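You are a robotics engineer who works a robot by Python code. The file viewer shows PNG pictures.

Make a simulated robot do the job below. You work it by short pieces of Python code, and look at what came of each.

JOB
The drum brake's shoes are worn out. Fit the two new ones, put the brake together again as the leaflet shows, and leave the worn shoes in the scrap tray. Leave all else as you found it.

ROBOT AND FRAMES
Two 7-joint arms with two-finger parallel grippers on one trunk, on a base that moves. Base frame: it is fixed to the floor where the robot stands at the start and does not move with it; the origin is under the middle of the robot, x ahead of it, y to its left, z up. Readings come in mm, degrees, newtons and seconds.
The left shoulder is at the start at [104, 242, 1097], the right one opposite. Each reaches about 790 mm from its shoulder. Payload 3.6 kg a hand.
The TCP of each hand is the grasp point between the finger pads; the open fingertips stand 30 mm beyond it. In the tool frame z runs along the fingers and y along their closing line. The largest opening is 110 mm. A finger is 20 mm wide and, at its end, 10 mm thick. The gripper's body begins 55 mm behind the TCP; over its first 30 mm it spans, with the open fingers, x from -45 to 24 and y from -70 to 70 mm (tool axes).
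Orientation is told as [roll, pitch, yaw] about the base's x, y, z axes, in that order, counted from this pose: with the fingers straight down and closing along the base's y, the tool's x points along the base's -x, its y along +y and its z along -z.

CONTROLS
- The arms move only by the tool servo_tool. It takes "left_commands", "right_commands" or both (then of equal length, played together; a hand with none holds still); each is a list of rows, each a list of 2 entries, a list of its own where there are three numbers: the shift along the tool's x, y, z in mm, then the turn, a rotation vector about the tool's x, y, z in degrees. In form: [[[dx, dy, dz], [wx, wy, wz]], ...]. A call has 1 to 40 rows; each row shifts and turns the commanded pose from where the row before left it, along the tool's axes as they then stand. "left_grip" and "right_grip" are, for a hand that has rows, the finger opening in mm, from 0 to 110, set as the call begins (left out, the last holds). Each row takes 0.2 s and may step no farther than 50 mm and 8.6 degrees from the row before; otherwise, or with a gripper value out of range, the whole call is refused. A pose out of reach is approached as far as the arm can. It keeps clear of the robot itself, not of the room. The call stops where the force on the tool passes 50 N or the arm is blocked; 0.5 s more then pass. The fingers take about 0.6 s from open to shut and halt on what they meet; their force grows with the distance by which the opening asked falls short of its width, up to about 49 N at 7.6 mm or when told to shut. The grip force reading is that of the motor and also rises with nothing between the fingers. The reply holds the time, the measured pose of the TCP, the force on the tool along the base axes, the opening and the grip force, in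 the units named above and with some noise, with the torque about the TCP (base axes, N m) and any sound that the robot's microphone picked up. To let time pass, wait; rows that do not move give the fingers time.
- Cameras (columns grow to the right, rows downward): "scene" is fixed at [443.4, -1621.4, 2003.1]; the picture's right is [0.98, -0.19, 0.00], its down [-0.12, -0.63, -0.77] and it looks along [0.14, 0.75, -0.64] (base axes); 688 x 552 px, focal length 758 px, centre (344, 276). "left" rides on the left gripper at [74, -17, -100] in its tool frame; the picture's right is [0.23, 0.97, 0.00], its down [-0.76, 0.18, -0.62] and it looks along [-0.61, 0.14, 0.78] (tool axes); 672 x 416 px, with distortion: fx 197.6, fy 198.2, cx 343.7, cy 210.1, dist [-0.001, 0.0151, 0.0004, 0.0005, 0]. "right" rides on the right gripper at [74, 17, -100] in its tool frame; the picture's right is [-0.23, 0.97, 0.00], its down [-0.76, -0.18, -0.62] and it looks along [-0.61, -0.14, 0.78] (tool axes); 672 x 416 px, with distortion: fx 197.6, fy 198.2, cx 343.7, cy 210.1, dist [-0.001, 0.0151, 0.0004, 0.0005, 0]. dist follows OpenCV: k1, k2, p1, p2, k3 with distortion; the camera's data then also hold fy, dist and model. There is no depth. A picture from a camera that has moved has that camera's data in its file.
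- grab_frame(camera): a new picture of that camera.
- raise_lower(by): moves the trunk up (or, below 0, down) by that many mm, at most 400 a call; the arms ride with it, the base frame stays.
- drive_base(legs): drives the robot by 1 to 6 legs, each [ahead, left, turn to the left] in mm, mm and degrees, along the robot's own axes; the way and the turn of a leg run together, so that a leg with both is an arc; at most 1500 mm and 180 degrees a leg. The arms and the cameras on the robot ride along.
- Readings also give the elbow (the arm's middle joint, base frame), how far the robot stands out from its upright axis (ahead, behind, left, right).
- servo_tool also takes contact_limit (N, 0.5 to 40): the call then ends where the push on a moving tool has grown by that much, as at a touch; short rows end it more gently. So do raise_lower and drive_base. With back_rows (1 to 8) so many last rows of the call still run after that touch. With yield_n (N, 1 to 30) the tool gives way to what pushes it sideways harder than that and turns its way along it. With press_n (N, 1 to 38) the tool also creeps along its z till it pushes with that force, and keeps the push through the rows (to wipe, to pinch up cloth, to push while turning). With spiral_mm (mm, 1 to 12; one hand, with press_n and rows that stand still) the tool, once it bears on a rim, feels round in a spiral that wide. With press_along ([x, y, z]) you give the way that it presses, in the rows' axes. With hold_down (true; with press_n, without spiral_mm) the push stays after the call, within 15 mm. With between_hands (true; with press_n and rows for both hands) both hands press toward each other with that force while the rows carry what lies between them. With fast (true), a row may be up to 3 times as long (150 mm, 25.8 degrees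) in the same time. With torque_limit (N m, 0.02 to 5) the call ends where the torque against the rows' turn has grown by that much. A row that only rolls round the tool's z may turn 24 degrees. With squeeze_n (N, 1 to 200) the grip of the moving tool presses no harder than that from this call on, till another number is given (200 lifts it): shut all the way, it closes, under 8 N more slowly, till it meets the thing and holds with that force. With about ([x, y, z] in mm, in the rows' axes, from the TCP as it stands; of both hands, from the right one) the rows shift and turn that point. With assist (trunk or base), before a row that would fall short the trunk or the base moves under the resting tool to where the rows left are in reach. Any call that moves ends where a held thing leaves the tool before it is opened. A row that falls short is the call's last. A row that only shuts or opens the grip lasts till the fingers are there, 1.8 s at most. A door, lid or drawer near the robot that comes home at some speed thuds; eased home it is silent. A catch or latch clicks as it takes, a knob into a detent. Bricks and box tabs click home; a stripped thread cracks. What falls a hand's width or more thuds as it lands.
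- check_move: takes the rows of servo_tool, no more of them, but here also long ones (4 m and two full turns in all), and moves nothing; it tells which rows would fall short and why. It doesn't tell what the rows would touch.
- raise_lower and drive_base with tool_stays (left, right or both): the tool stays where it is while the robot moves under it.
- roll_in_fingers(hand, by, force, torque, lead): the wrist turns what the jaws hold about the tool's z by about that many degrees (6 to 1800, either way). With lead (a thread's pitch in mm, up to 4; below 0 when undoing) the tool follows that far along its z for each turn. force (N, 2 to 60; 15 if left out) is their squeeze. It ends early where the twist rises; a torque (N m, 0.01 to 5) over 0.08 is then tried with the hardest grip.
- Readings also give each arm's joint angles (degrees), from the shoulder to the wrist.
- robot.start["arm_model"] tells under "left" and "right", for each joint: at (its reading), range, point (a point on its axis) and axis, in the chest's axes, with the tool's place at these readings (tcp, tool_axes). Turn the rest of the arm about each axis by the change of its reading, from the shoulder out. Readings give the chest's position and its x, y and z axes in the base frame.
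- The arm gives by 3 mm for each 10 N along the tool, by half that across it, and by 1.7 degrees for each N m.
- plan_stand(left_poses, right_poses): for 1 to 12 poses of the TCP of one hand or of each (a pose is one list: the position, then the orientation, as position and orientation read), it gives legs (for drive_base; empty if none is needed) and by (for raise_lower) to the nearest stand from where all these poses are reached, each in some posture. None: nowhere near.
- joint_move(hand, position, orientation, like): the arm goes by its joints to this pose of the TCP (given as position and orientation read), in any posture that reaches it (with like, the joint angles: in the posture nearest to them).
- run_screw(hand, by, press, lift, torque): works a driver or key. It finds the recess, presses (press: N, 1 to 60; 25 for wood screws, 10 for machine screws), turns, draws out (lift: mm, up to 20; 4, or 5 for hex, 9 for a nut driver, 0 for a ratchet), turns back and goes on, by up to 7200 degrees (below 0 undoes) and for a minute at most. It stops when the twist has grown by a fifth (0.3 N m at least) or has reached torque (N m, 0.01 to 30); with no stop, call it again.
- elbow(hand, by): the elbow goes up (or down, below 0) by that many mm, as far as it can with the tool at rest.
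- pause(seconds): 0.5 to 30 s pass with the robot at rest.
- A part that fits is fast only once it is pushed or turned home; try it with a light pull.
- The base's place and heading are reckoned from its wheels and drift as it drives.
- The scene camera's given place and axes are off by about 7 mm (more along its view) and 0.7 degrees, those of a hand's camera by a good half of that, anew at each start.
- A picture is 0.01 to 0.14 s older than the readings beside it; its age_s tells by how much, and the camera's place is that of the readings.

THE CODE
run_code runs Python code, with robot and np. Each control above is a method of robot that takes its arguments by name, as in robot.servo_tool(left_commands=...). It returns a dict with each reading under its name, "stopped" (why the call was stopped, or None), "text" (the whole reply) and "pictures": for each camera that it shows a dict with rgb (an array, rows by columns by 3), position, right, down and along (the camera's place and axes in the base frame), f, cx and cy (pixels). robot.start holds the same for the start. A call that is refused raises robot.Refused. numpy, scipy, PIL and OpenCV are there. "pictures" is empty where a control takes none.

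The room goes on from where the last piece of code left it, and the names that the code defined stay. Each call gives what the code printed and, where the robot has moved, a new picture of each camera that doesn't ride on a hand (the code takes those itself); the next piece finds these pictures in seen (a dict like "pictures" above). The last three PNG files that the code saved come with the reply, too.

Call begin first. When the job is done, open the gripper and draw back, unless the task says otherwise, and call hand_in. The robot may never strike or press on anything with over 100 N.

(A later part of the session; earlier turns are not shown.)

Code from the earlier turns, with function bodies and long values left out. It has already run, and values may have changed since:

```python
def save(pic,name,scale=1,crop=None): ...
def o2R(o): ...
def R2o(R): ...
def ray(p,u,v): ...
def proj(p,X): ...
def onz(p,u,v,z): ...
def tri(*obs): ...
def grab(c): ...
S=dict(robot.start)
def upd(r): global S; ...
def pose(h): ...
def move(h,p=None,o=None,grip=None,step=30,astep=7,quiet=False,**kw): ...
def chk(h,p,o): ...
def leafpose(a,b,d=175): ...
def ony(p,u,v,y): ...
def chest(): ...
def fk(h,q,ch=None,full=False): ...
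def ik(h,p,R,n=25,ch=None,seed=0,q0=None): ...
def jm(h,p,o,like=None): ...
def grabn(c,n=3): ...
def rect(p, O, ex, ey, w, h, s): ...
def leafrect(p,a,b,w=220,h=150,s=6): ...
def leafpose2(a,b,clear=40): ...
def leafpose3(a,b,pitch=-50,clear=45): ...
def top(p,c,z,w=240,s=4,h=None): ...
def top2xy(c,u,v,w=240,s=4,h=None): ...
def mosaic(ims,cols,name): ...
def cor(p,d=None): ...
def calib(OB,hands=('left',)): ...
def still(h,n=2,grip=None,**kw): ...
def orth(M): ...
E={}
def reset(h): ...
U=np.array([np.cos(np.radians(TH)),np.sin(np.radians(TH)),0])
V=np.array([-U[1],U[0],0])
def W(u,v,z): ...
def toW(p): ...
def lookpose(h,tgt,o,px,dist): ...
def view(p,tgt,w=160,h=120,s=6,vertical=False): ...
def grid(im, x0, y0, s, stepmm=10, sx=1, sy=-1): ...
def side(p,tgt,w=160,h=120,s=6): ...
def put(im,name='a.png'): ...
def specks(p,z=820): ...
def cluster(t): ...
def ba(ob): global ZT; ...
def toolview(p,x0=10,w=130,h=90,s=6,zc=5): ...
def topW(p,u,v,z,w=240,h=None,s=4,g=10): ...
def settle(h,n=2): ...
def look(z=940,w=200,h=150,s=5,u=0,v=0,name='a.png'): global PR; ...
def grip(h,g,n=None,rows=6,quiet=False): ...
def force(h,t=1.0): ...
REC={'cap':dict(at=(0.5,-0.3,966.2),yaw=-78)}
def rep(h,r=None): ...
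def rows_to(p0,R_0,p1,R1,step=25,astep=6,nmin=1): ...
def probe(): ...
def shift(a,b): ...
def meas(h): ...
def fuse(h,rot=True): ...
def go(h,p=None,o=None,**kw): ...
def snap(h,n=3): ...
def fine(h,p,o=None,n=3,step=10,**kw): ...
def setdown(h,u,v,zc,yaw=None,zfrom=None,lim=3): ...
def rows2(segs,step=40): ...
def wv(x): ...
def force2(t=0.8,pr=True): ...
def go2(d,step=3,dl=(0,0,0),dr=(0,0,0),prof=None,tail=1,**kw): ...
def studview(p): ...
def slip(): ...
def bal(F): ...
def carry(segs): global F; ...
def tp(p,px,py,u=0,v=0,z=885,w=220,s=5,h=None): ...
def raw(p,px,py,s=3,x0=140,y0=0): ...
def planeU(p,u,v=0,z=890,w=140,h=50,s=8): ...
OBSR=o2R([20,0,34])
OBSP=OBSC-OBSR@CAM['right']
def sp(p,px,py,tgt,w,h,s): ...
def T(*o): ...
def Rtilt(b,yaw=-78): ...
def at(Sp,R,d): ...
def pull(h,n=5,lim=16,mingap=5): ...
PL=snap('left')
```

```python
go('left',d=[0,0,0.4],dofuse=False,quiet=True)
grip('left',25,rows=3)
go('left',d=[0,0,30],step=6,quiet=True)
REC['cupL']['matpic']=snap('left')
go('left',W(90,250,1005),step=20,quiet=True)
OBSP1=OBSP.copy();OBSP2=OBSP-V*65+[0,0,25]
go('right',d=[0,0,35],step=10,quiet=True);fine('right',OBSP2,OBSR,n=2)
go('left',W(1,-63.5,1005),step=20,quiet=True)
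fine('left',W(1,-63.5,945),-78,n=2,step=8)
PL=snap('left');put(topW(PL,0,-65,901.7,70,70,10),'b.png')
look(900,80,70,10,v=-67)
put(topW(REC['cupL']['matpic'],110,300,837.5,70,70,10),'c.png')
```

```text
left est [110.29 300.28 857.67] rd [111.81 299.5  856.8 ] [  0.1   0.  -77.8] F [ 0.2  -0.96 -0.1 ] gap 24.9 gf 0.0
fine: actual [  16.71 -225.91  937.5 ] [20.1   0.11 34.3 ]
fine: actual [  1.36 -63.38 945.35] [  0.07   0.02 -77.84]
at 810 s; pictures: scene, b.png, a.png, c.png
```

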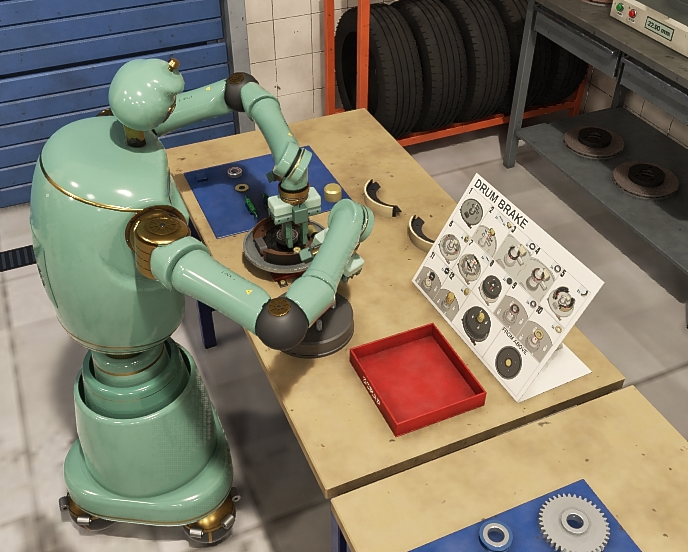

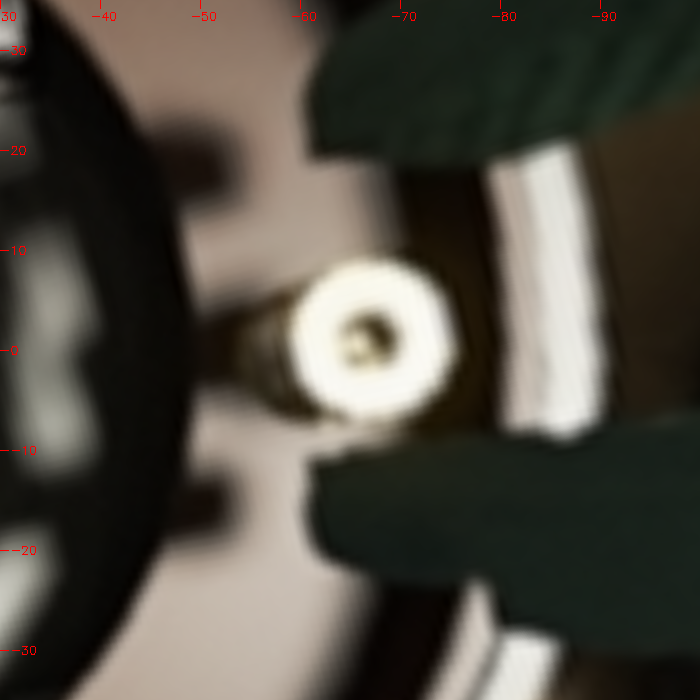

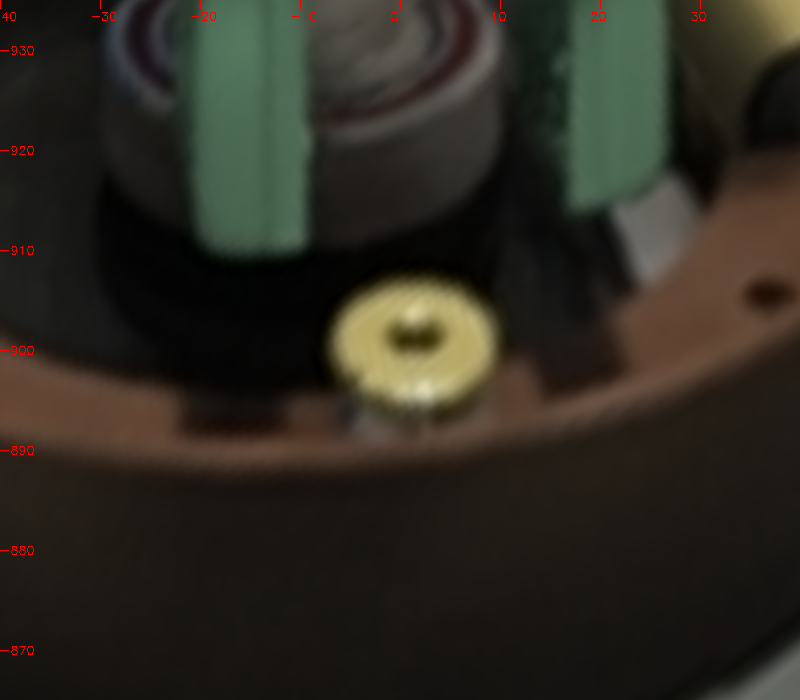

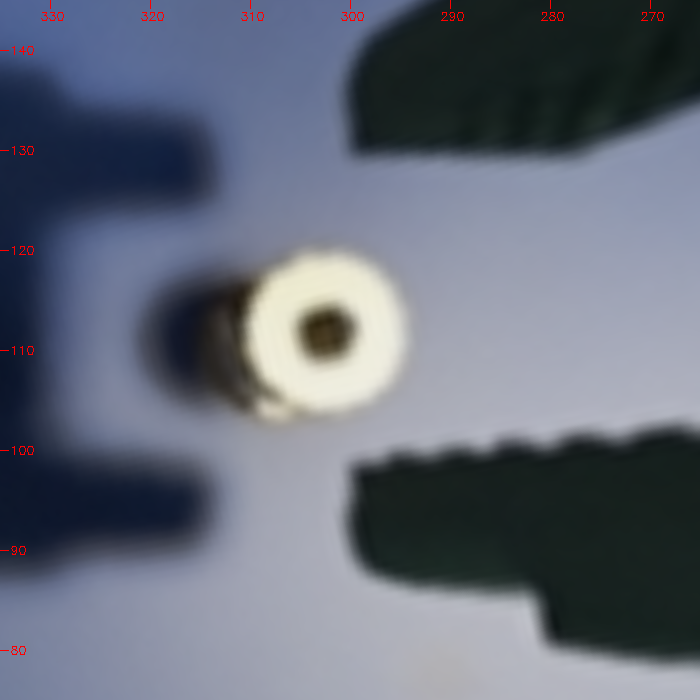

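```python
r=go('left',W(0.9,-64,921.5),step=1.5,contact_limit=3)
grip('left',0,35);force('left')
REC['cupR']=dict(at=toW(meas('left')[0]),cmd=toW(E['left']['p']),pic=snap('left'))
r=pull('left',5,13)
if 'pop' in r['text']:
    go('left',d=[0,0,14],step=1.5,contact_limit=7)
    REC['cupR']['out']=snap('left')
    look(905,80,70,10,v=-67)
    go('left',W(0,-64,1010),step=8,quiet=True)
    go('left',W(110,370,1010),step=20,quiet=True)
    r=setdown('left',110,370,857.5)
    REC['cupR']['mat']=toW(meas('left')[0])
```

```text
left est [  1.   -63.82 921.59] rd [  1.96 -63.39 921.6 ] [  0.1   0.  -77.8] F [-0.64  0.85 -0.3 ] gap 24.9 gf 0.0
left est [  1.   -63.82 921.59] rd [  1.44 -62.47 921.9 ] [ -0.1   0.  -78. ] F [-2.71  1.7   1.3 ] gap 14.7 gf 32.2
  F(u,v,z) [-1.09  0.64  1.2 ] T [ 0.03 -0.02 -0.03] W [  1.44 -62.47 921.9 ] gap 14.7
left est [  1.   -63.82 923.19] rd [  1.47 -62.37 921.9 ] [ -0.1  -0.1 -78. ] F [-1.35 -2.98 -2.7 ] gap 14.7 gf 32.4
left est [  1.   -63.82 924.79] rd [  1.56 -62.39 921.9 ] [ -0.2   0.  -78. ] F [-2.19 -2.6  -5.9 ] gap 14.7 gf 32.7
left est [  1.   -63.82 926.39] rd [  1.56 -62.39 922.  ] [ -0.4   0.1 -78. ] F [-2.18 -1.58 -9.7 ] gap 14.7 gf 32.3
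left est [  1.   -63.82 927.99] rd [  1.64 -62.51 927.5 ] [ -0.4   0.1 -78. ] F [-3.1  -0.16 -0.4 ] gap 14.7 gf 32.4
   | heard: pop
left est [  1.15 -63.59 941.88] rd [  1.89 -62.76 941.5 ] [ -0.1   0.1 -77.9] F [ 0.62 -0.44 -1.2 ] gap 14.7 gf 32.6
left est [110.24 370.03 859.82] rd [111.12 370.8  860.7 ] [ -0.1   0.1 -77.9] F [-1.03  0.42  1.5 ] gap 14.7 gf 32.5
   | stopped in row 9 (left hand): the force on the tool changed by as much as was asked; the commanded pose now lies on the row's line, as far along as the tool got
  F(u,v,z) [-0.3   1.49  2.  ] T [-0.01 -0.01  0.01] W [111.12 370.8  860.7 ] gap 14.7
at 839 s; pictures: scene, a.png
```

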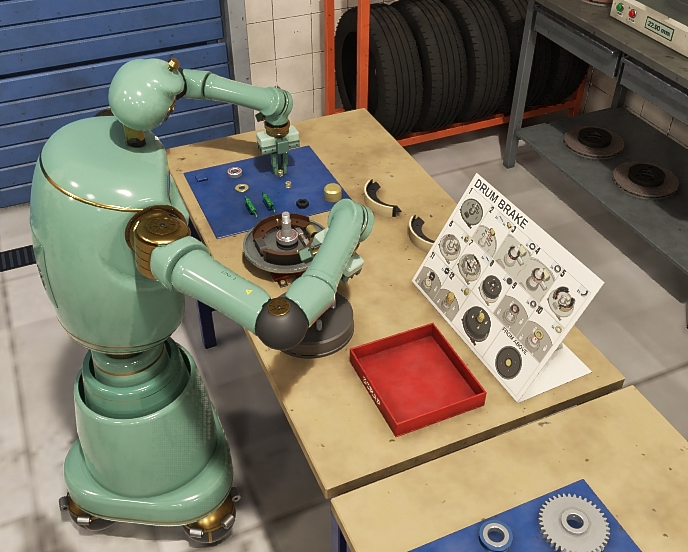

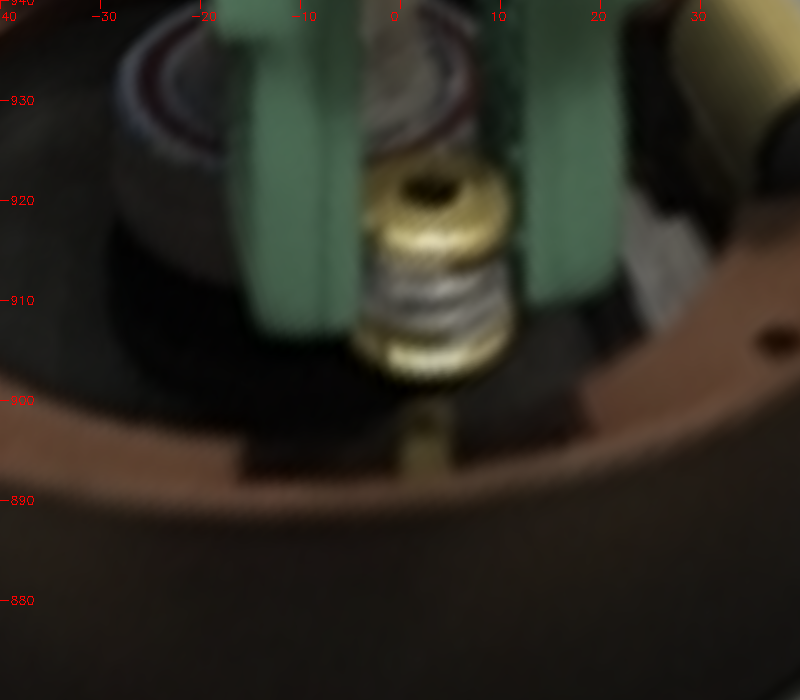

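```python
go('left',d=[0,0,0.4],dofuse=False,quiet=True)
grip('left',25,rows=3)
go('left',d=[0,0,30],step=6,quiet=True)
REC['cupR']['matpic']=snap('left')
put(topW(REC['cupR']['matpic'],110,350,837.5,130,70,8),'c.png')
go('left',W(90,250,1005),step=20,quiet=True,grip=110)
fine('left',W(0,0,1005),-78,n=2,step=20)
B1=snap('left',4);put(topW(B1,0,0,889,220,220,5))
look(890,220,130,5,name='b.png')
```

```text
left est [110.24 370.03 860.22] rd [111.32 370.76 859.9 ] [ -0.1   0.1 -77.9] F [-0.18 -0.37 -0.2 ] gap 25.0 gf 0.1
fine: actual [  -0.33   -1.13 1004.26] [ -0.12   0.09 -77.94]
at 850 s; pictures: scene, c.png, a.png, b.png
```

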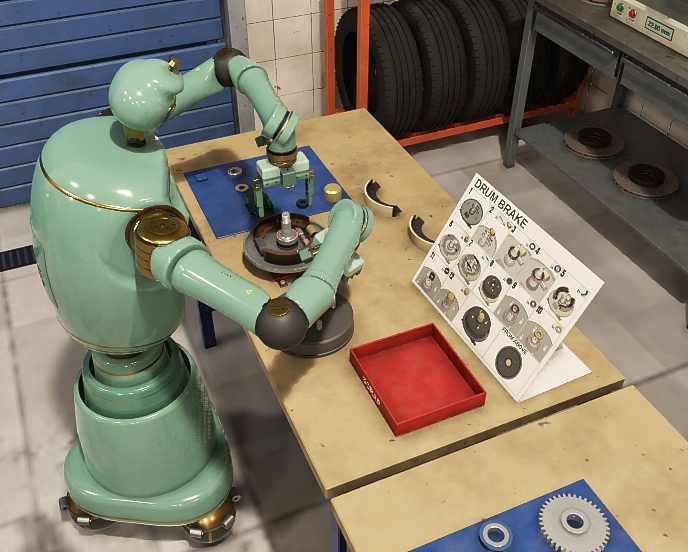

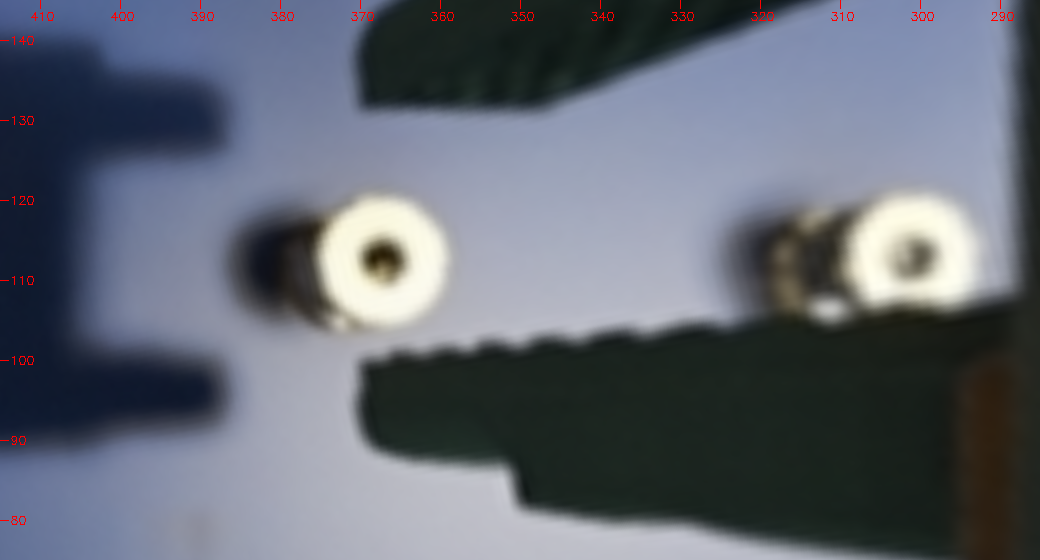

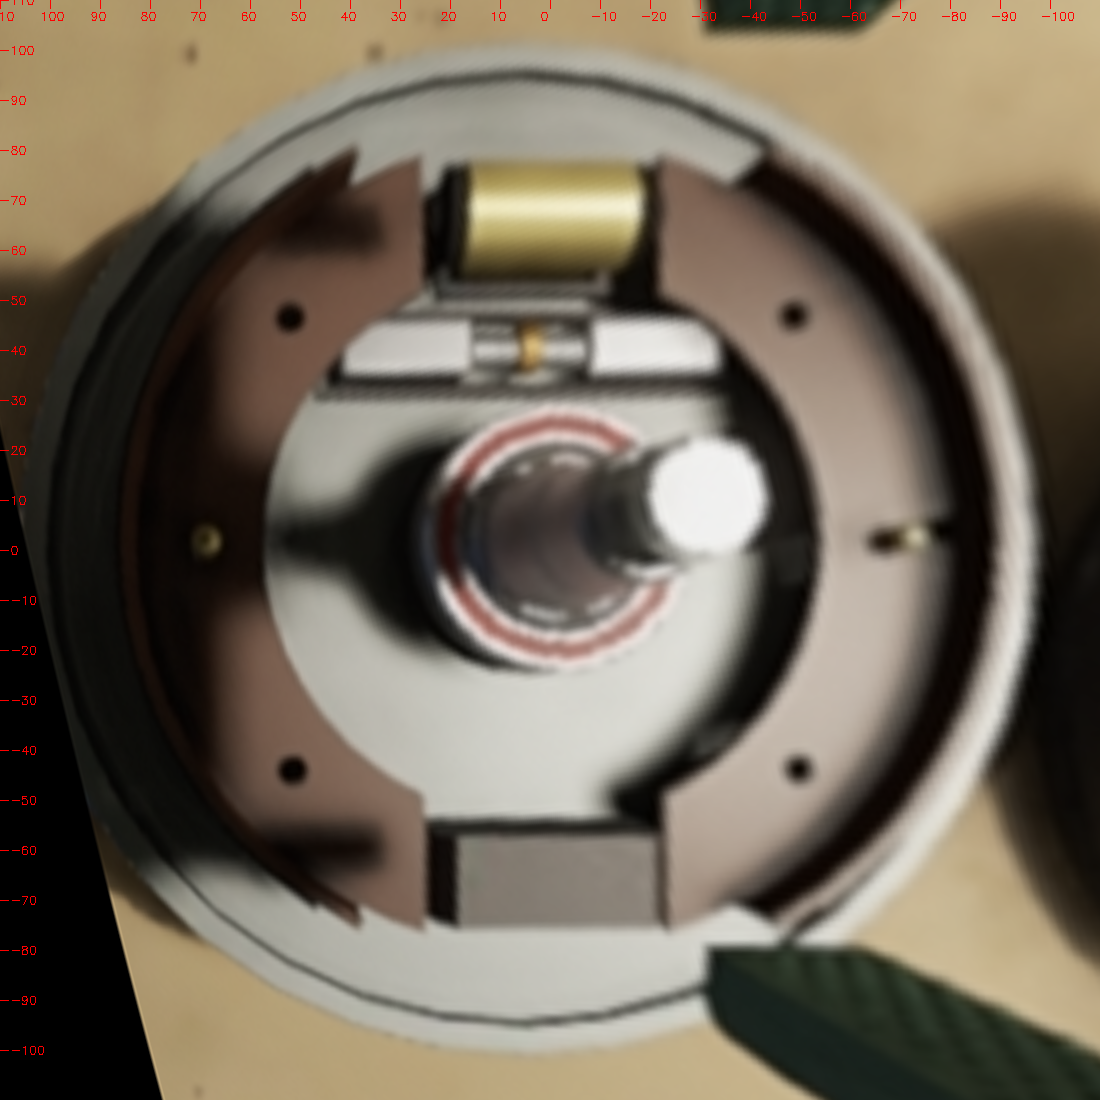

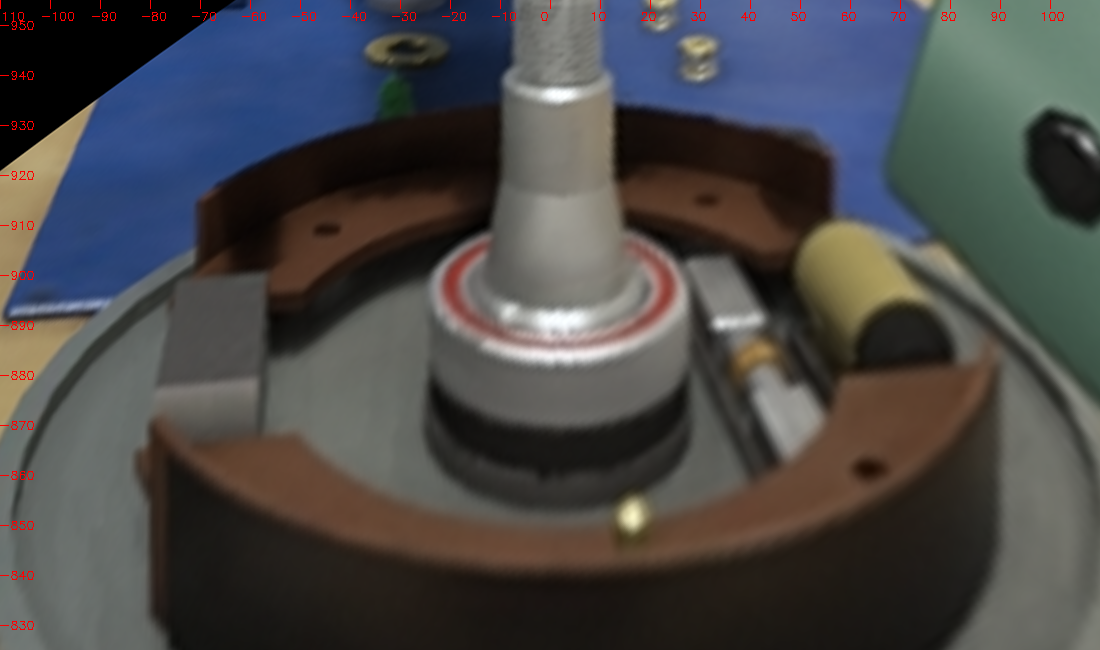

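```python
go('left',W(40,260,1020),step=25,quiet=True)
go('right',d=[0,0,80],step=15,quiet=True)
go('right',W(130,-470,1010),12,grip=110,step=25,quiet=True)
fine('right',W(130,-470,1000),12,n=1)
PT=snap('right');put(topW(PT,107,-470,855,320,300,3.4,20))
go('right',W(20,-200,1020),12,step=25,quiet=True,grip=44)
go('right',W(1,-68.5,1020),12,step=25,quiet=True)
fine('right',W(1,-68.5,960),12,n=2)
PR=snap('right');put(topW(PR,0,-55,889,130,170,6),'b.png');SR0=PR
```

```text
fine: actual [ 130.22 -470.26 1000.18] [-0.14  0.22 12.29]
fine: actual [  1.41 -67.22 959.47] [-0.03 -0.03 12.18]
at 868 s; pictures: scene, a.png, b.png
```

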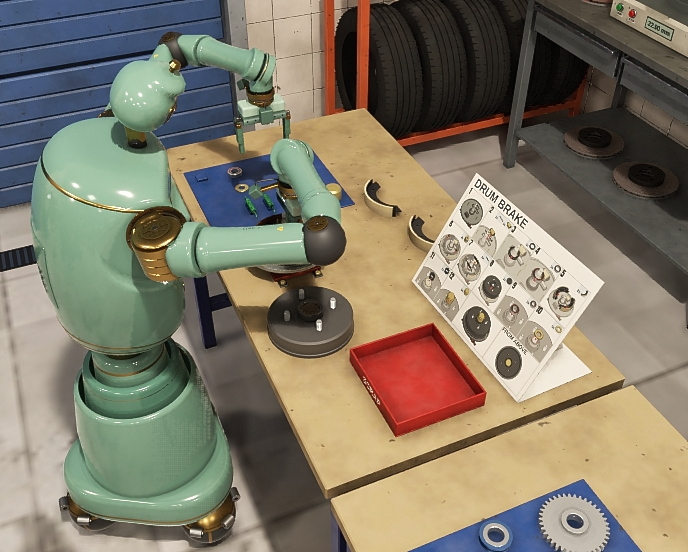

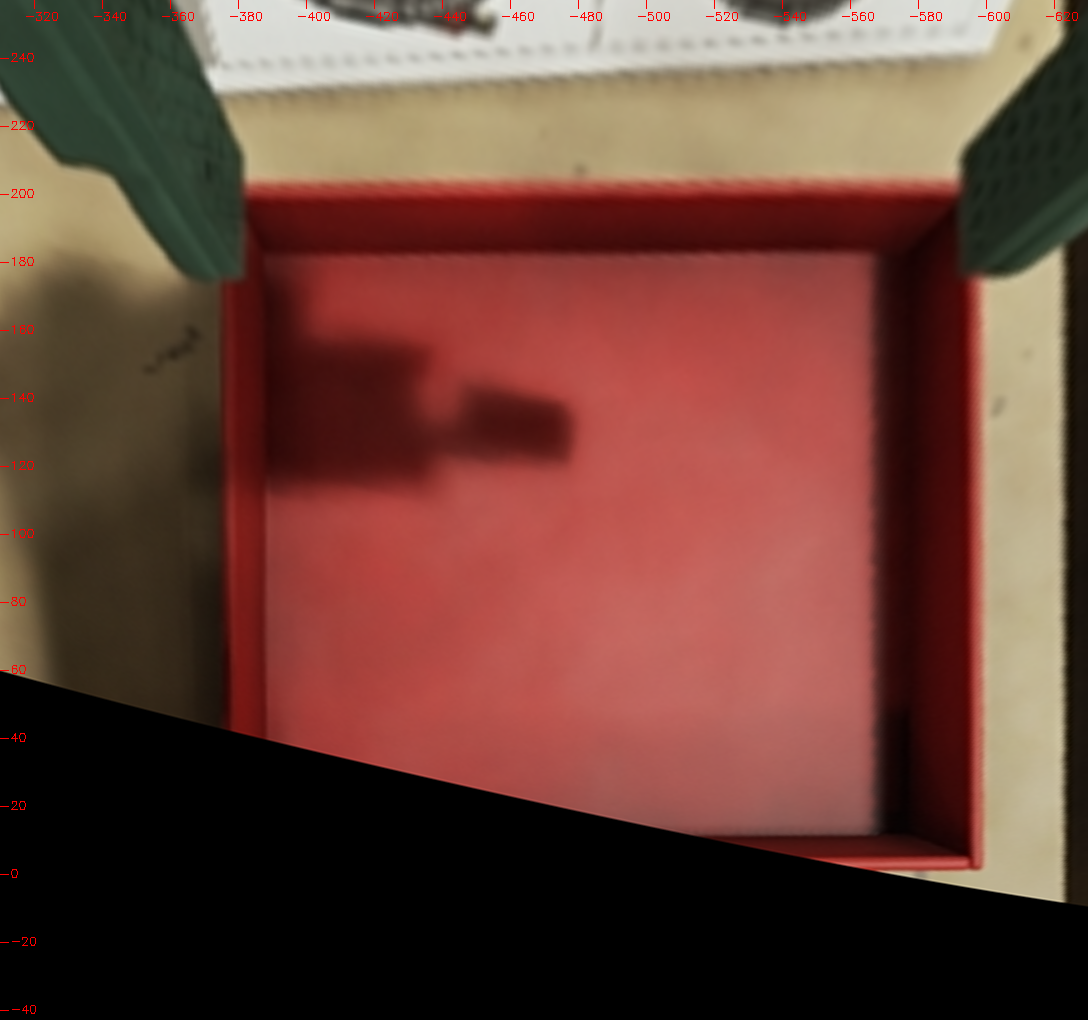

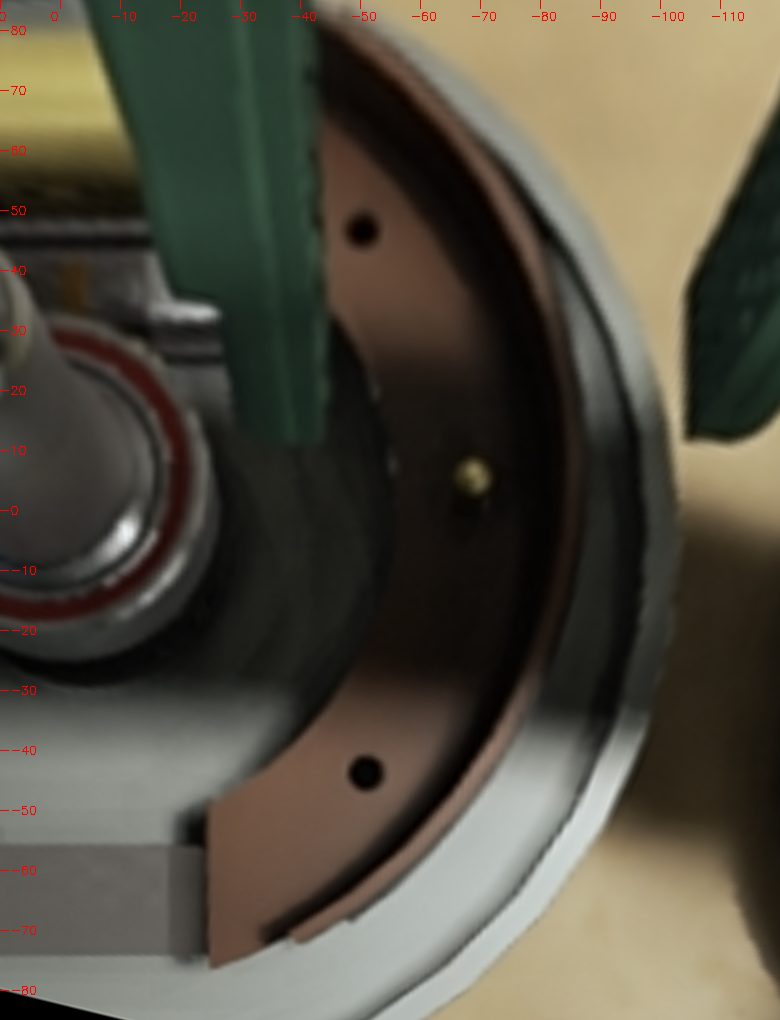

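```python
go('right',W(1.3,-69.5,935),step=5,contact_limit=4,quiet=True)
r=go('right',W(1.3,-69.5,913),step=2,contact_limit=3)
grip('right',0,35);force('right')
REC['shoeR']=dict(at=toW(meas('right')[0]),cmd=toW(E['right']['p']),pic=snap('right'))
r=pull('right',4,13)
force('right')
PR=snap('right');put(topW(PR,0,-55,889+toW(PR['tcp'])[2]-913,130,170,6),'b.png')
```

```text
right est [  1.29 -69.65 913.05] rd [  1.52 -70.76 913.9 ] [ 0.   0.  12.2] F [ 0.13 -0.34  0.  ] gap 44.2 gf 0.2
right est [  1.29 -69.65 913.05] rd [ -0.95 -70.34 913.7 ] [ 0.1  0.1 12.1] F [0.25 3.12 0.5 ] gap 29.9 gf 29.2
  F(u,v,z) [-0.51  2.87  1.1 ] T [ 0.05 -0.01 -0.01] W [ -0.95 -70.34 913.7 ] gap 29.9
right est [  1.29 -69.65 914.65] rd [  0.02 -68.7  914.5 ] [ 0.1  0.2 12.1] F [ 0.79  1.78 -3.4 ] gap 29.9 gf 29.5
right est [  1.29 -69.65 916.25] rd [  0.87 -69.5  914.9 ] [ 0.1  0.1 12.1] F [ 0.51  3.37 -2.7 ] gap 29.9 gf 29.0
right est [  1.29 -69.65 917.85] rd [  0.06 -69.94 916.7 ] [ 0.1  0.2 12.1] F [-0.35  2.22 -3.9 ] gap 29.9 gf 28.6
right est [  1.29 -69.65 919.45] rd [  1.47 -70.04 917.8 ] [ 0.   0.2 12.1] F [-0.22  0.87 -1.2 ] gap 29.9 gf 29.0
  F(u,v,z) [ 0.22 -0.87 -1.3 ] T [-0.05  0.02 -0.01] W [  1.37 -70.02 917.7 ] gap 29.9
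at 881 s; pictures: scene, b.png
```

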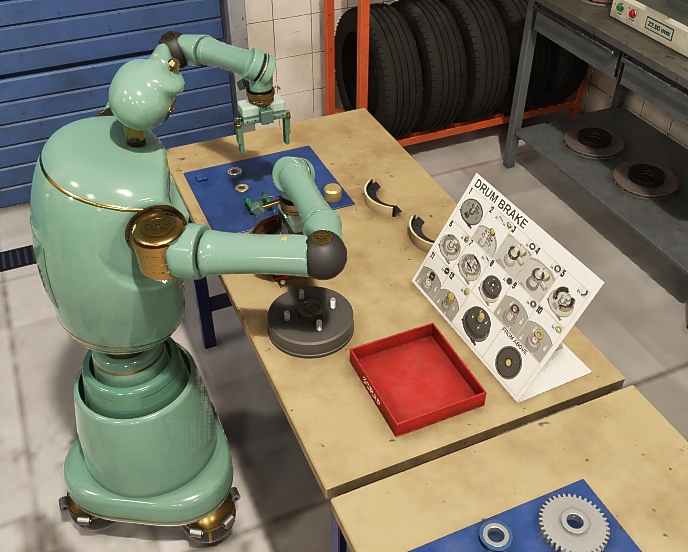

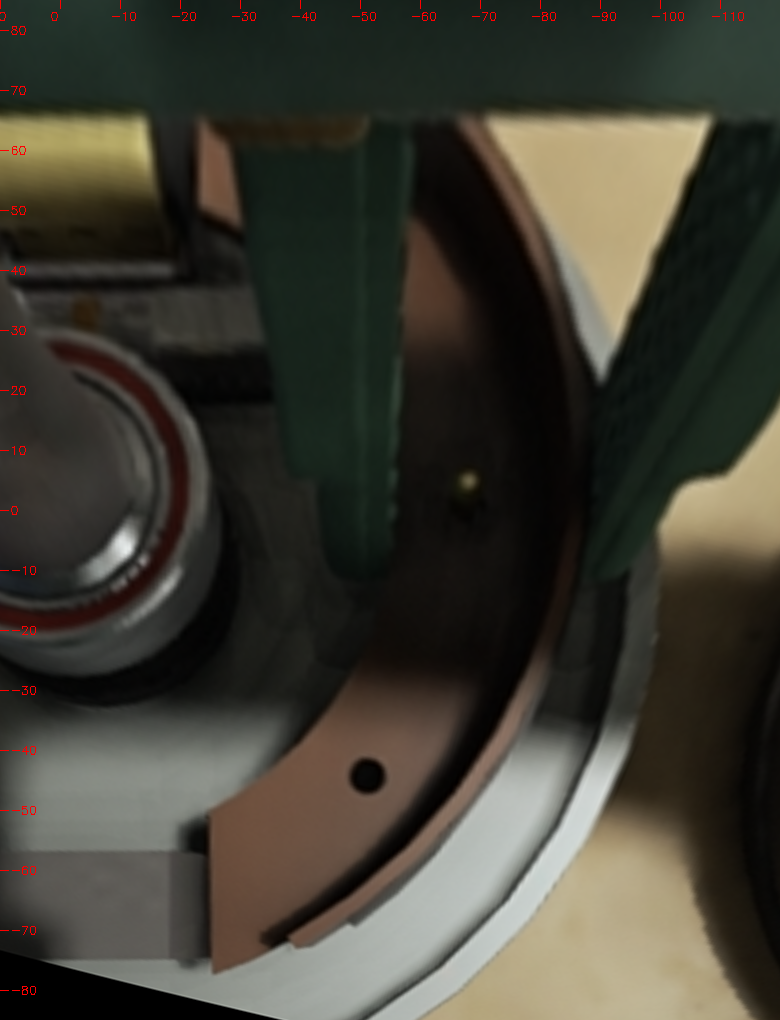

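```python
go('right',d=[0,0,18],step=2,contact_limit=6)
REC['shoeR']['out']=snap('right')
go('right',W(1.3,-72,1000),step=10,quiet=True)
go('right',W(102,-555,990),step=18,quiet=True)
go('right',W(102,-555,900),step=10,quiet=True)
PR=snap('right');put(topW(PR,107,-490,855,260,240,4,20))
```

```text
right est [  1.22 -69.72 937.4 ] rd [  0.55 -70.04 936.6 ] [ 0.   0.2 12.1] F [-0.51  0.01 -2.  ] gap 29.9 gf 28.7
at 894 s; pictures: scene, a.png
```

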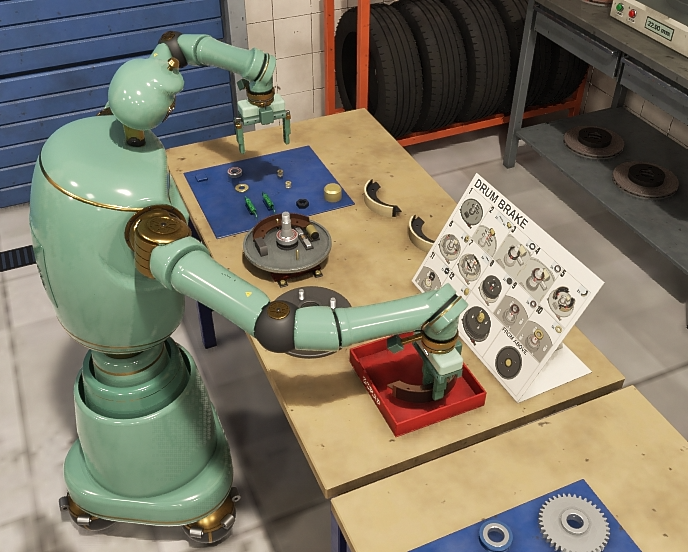

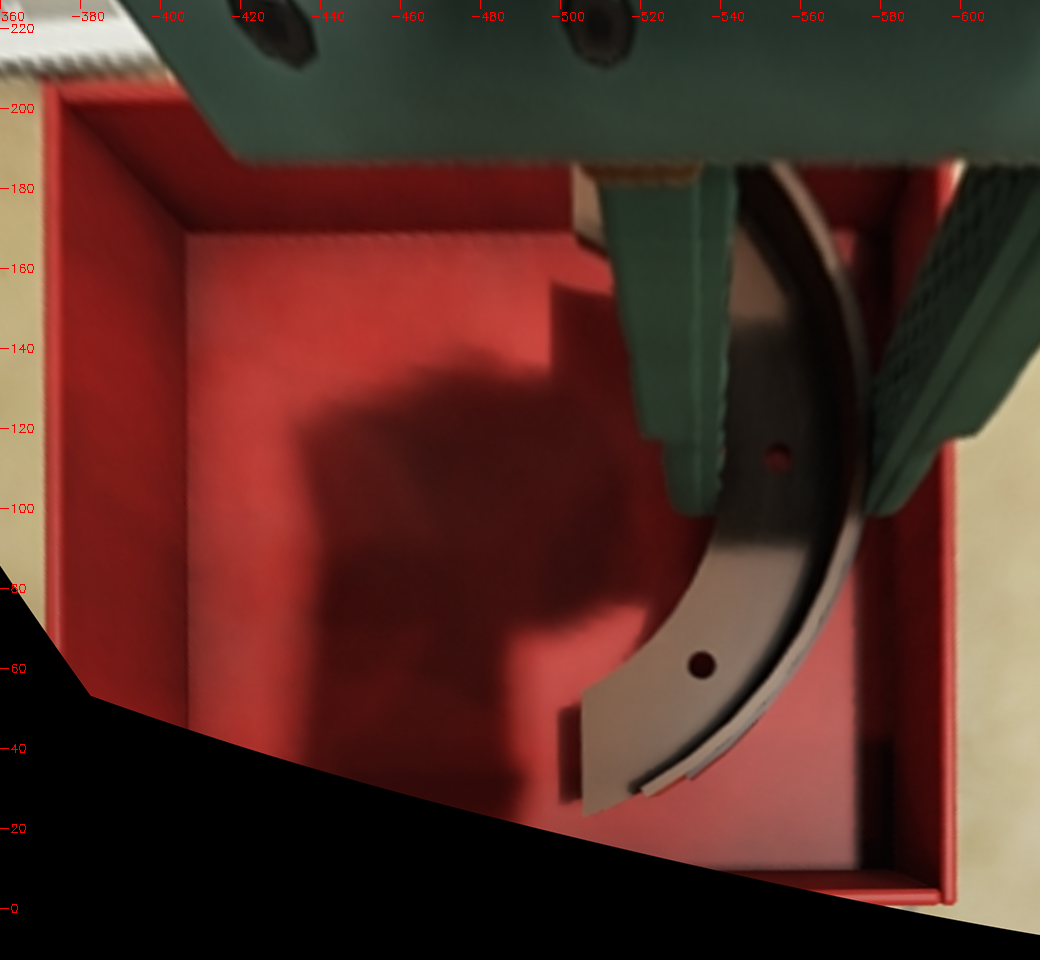

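```python
go('right',W(102,-547,880),step=5,quiet=True,contact_limit=5)
r=go('right',W(102,-547,855),step=1.2,contact_limit=3.5);force('right')
if r['stopped']:
    grip('right',42,rows=3)
    go('right',d=[0,0,50],step=8,quiet=True)
    PR=snap('right');put(topW(PR,107,-490,842,260,240,4,20))
    go('right',W(102,-500,1020),step=20,quiet=True,grip=44)
    go('right',W(1.3,-100,1020),step=25,quiet=True)
    go('right',W(1.3,69.3,1020),step=20,quiet=True)
    fine('right',W(1.3,69.3,960),12,n=2);print(S['right_joint angles'])
    PR=snap('right');put(topW(PR,0,55,889,130,170,6),'b.png');SL0=PR
```

```text
right est [ 101.96 -546.76  867.47] rd [ 100.   -545.82  868.1 ] [ 0.2  0.1 12.3] F [ 0.9  -0.09 -1.1 ] gap 29.9 gf 29.2
   | stopped in row 14 (right hand): the force on the tool changed by as much as was asked; the commanded pose now lies on the row's line, as far along as the tool got
  F(u,v,z) [ 0.34  0.13 -0.7 ] T [ 0.   -0.08 -0.01] W [ 101.01 -545.42  867.3 ] gap 29.9
right est [ 101.96 -546.76  867.47] rd [ 100.66 -545.14  867.7 ] [ 0.1  0.2 12.3] F [ 0.25 -0.26 -0.4 ] gap 41.6 gf 0.1
fine: actual [  1.02  68.23 959.33] [-0.05  0.07 12.17]
[114.1, 9.7, -91.0, 103.8, 134.4, -107.2, 127.8]
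at 916 s; pictures: scene, a.png, b.png
```

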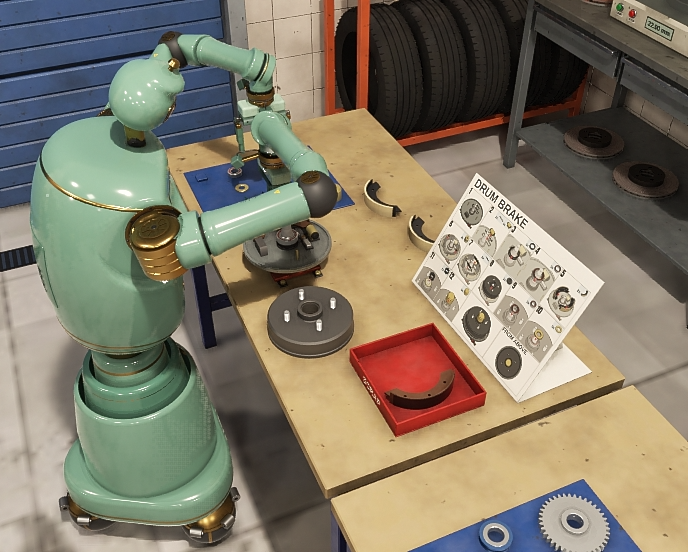

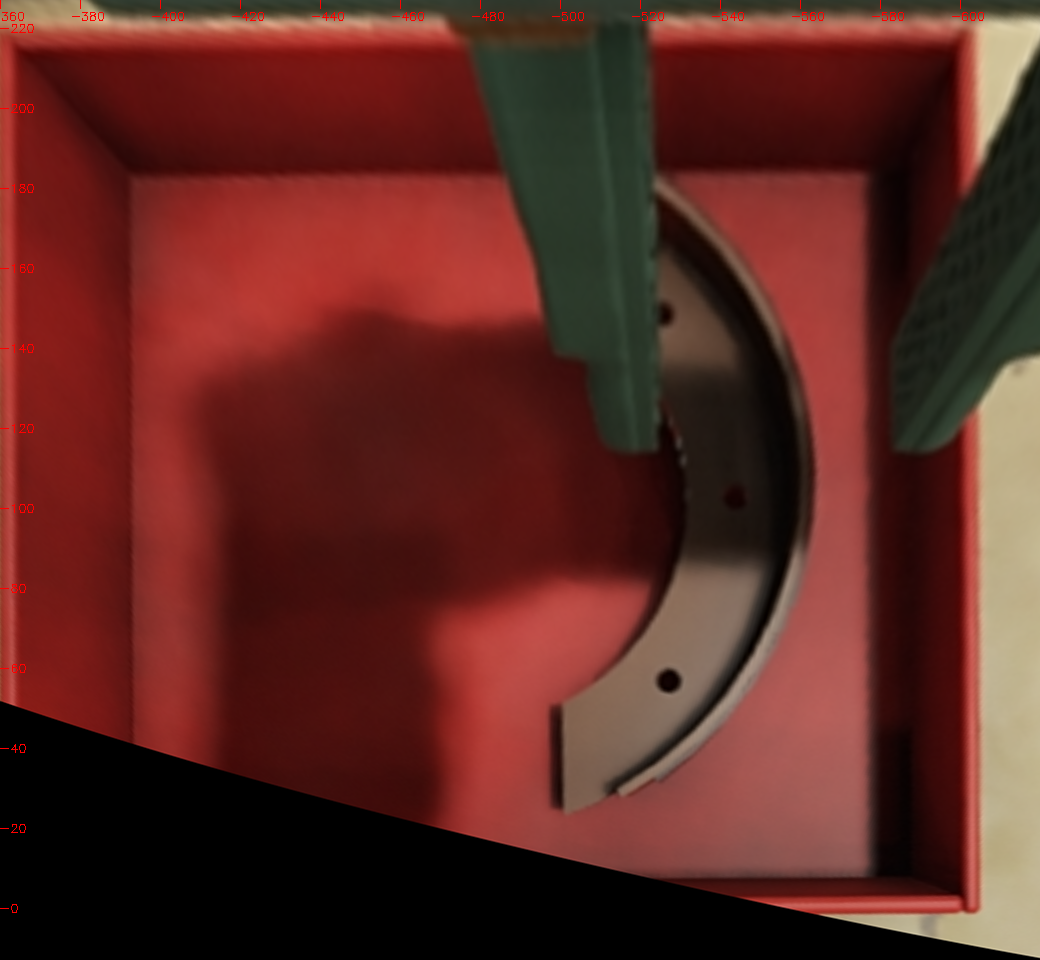

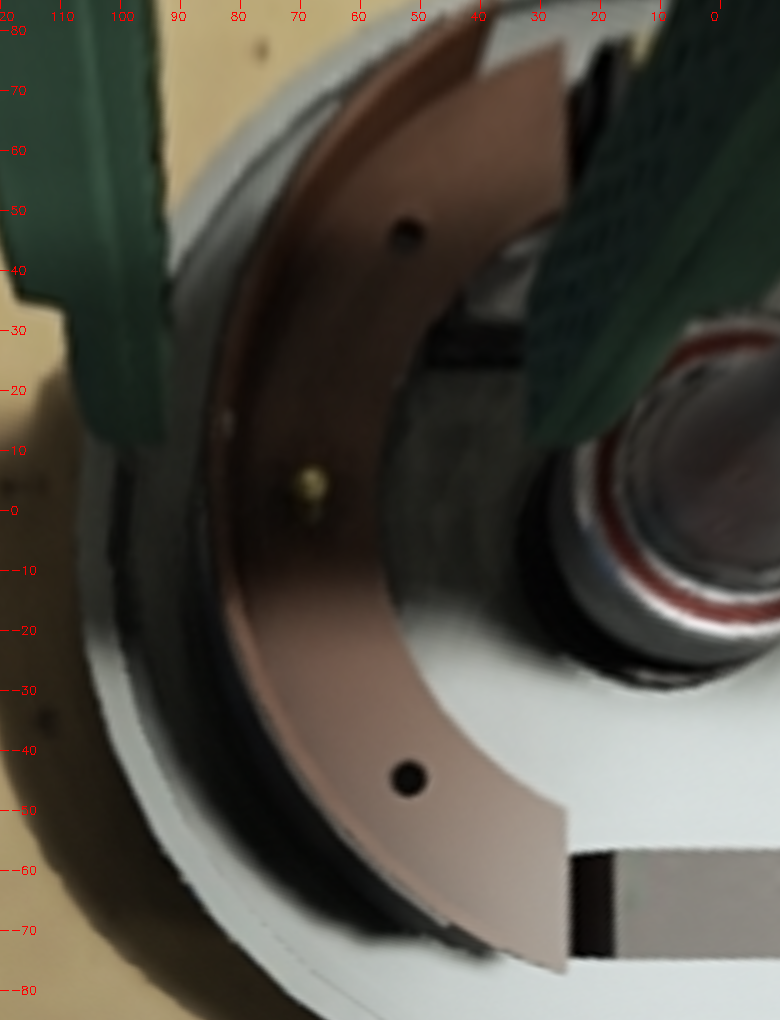

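```python
go('right',W(0.7,70.8,935),step=5,contact_limit=4,quiet=True)
r=go('right',W(0.7,70.8,913),step=2,contact_limit=3)
grip('right',0,35);force('right')
REC['shoeL']=dict(at=toW(meas('right')[0]),cmd=toW(E['right']['p']),pic=snap('right'))
r=pull('right',3,13)
r=go('right',d=[0,0,20],step=2,contact_limit=6)
REC['shoeL']['out']=snap('right')
PR=snap('right');put(topW(PR,0,55,889+toW(PR['tcp'])[2]-913,130,170,6),'b.png')
```

```text
right est [  0.37  70.81 913.05] rd [ -0.71  69.77 912.  ] [ 0.   0.1 12.2] F [ 0.82 -0.48  0.6 ] gap 43.6 gf 0.1
right est [  0.37  70.81 913.05] rd [ -1.72  70.8  913.8 ] [-0.2  0.3 12.2] F [ 0.86 -0.28  0.9 ] gap 30.0 gf 29.1
  F(u,v,z) [ 1.27 -0.78  1.8 ] T [-0.01 -0.03  0.  ] W [ -1.72  70.8  913.8 ] gap 30.0
right est [  0.37  70.81 914.65] rd [ -0.71  69.77 912.5 ] [-0.2  0.3 12.3] F [-0.29  0.06 -1.7 ] gap 30.0 gf 28.8
right est [  0.37  70.81 916.25] rd [ -1.69  71.41 914.6 ] [-0.1  0.3 12.2] F [ 0.36  0.74 -2.7 ] gap 30.0 gf 29.0
right est [  0.37  70.81 917.85] rd [ -0.57  71.38 916.4 ] [-0.1  0.3 12.2] F [-0.73 -0.56 -2.5 ] gap 30.0 gf 28.8
right est [  0.56  70.64 937.63] rd [  1.11  69.69 936.9 ] [-0.1  0.3 12.2] F [ 0.2  -0.04 -1.8 ] gap 30.0 gf 29.3
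at 929 s; pictures: scene, b.png
```

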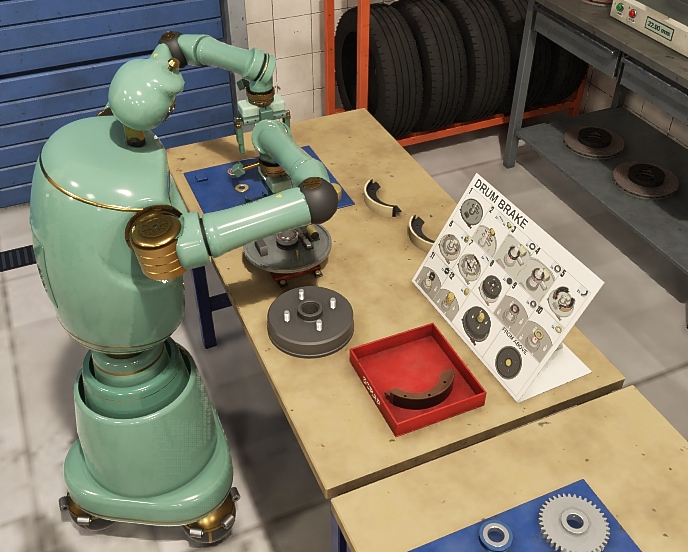

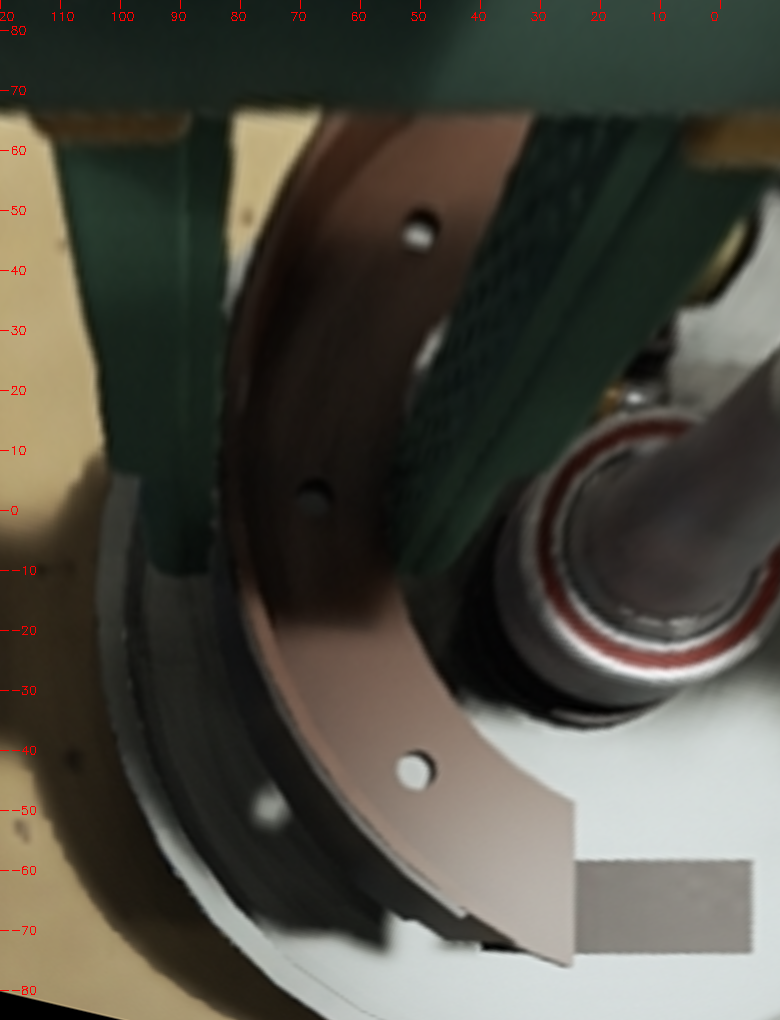

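```python
go('right',W(0.7,72,1025),step=10,quiet=True)
go('right',W(10,-120,1025),step=18,quiet=True)
go('right',W(102,-432,990),step=18,quiet=True)
go('right',W(102,-432,905),step=10,quiet=True)
go('right',W(102,-432,880),step=5,quiet=True,contact_limit=5)
r=go('right',W(102,-432,855),step=1.2,contact_limit=3.5);force('right')
if r['stopped'] and toW(E['right']['p'])[2]<871:
    grip('right',42,rows=3)
    go('right',d=[0,0,60],step=8,quiet=True)
    go('right',W(102,-470,1000),step=20,quiet=True,grip=110)
    PR=snap('right');put(topW(PR,107,-490,842,260,240,4,20))
go('right',W(1,-120,1020),step=25,quiet=True)
fine('right',W(5,0,1005),12,n=2)
BR=snap('right',4);put(topW(BR,0,0,889,220,220,5),'b.png')
```

```text
right est [ 101.8  -432.2   867.42] rd [ 100.19 -430.95  866.9 ] [-0.2  0.3 12.2] F [ 0.02  0.1  -0.4 ] gap 30.0 gf 29.5
   | stopped in row 14 (right hand): the force on the tool changed by as much as was asked; the commanded pose now lies on the row's line, as far along as the tool got
  F(u,v,z) [-1.11 -0.89 -0.1 ] T [-0.04  0.08 -0.01] W [ 100.29 -430.97  866.9 ] gap 30.0
right est [ 101.8  -432.2   867.42] rd [  99.86 -430.57  865.9 ] [ 0.3  0.  12.2] F [ 0.06 -0.22 -0.1 ] gap 41.7 gf 0.0
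fine: actual [   4.39   -0.16 1004.77] [ 0.07 -0.13 12.24]
at 961 s; pictures: scene, a.png, b.png
```

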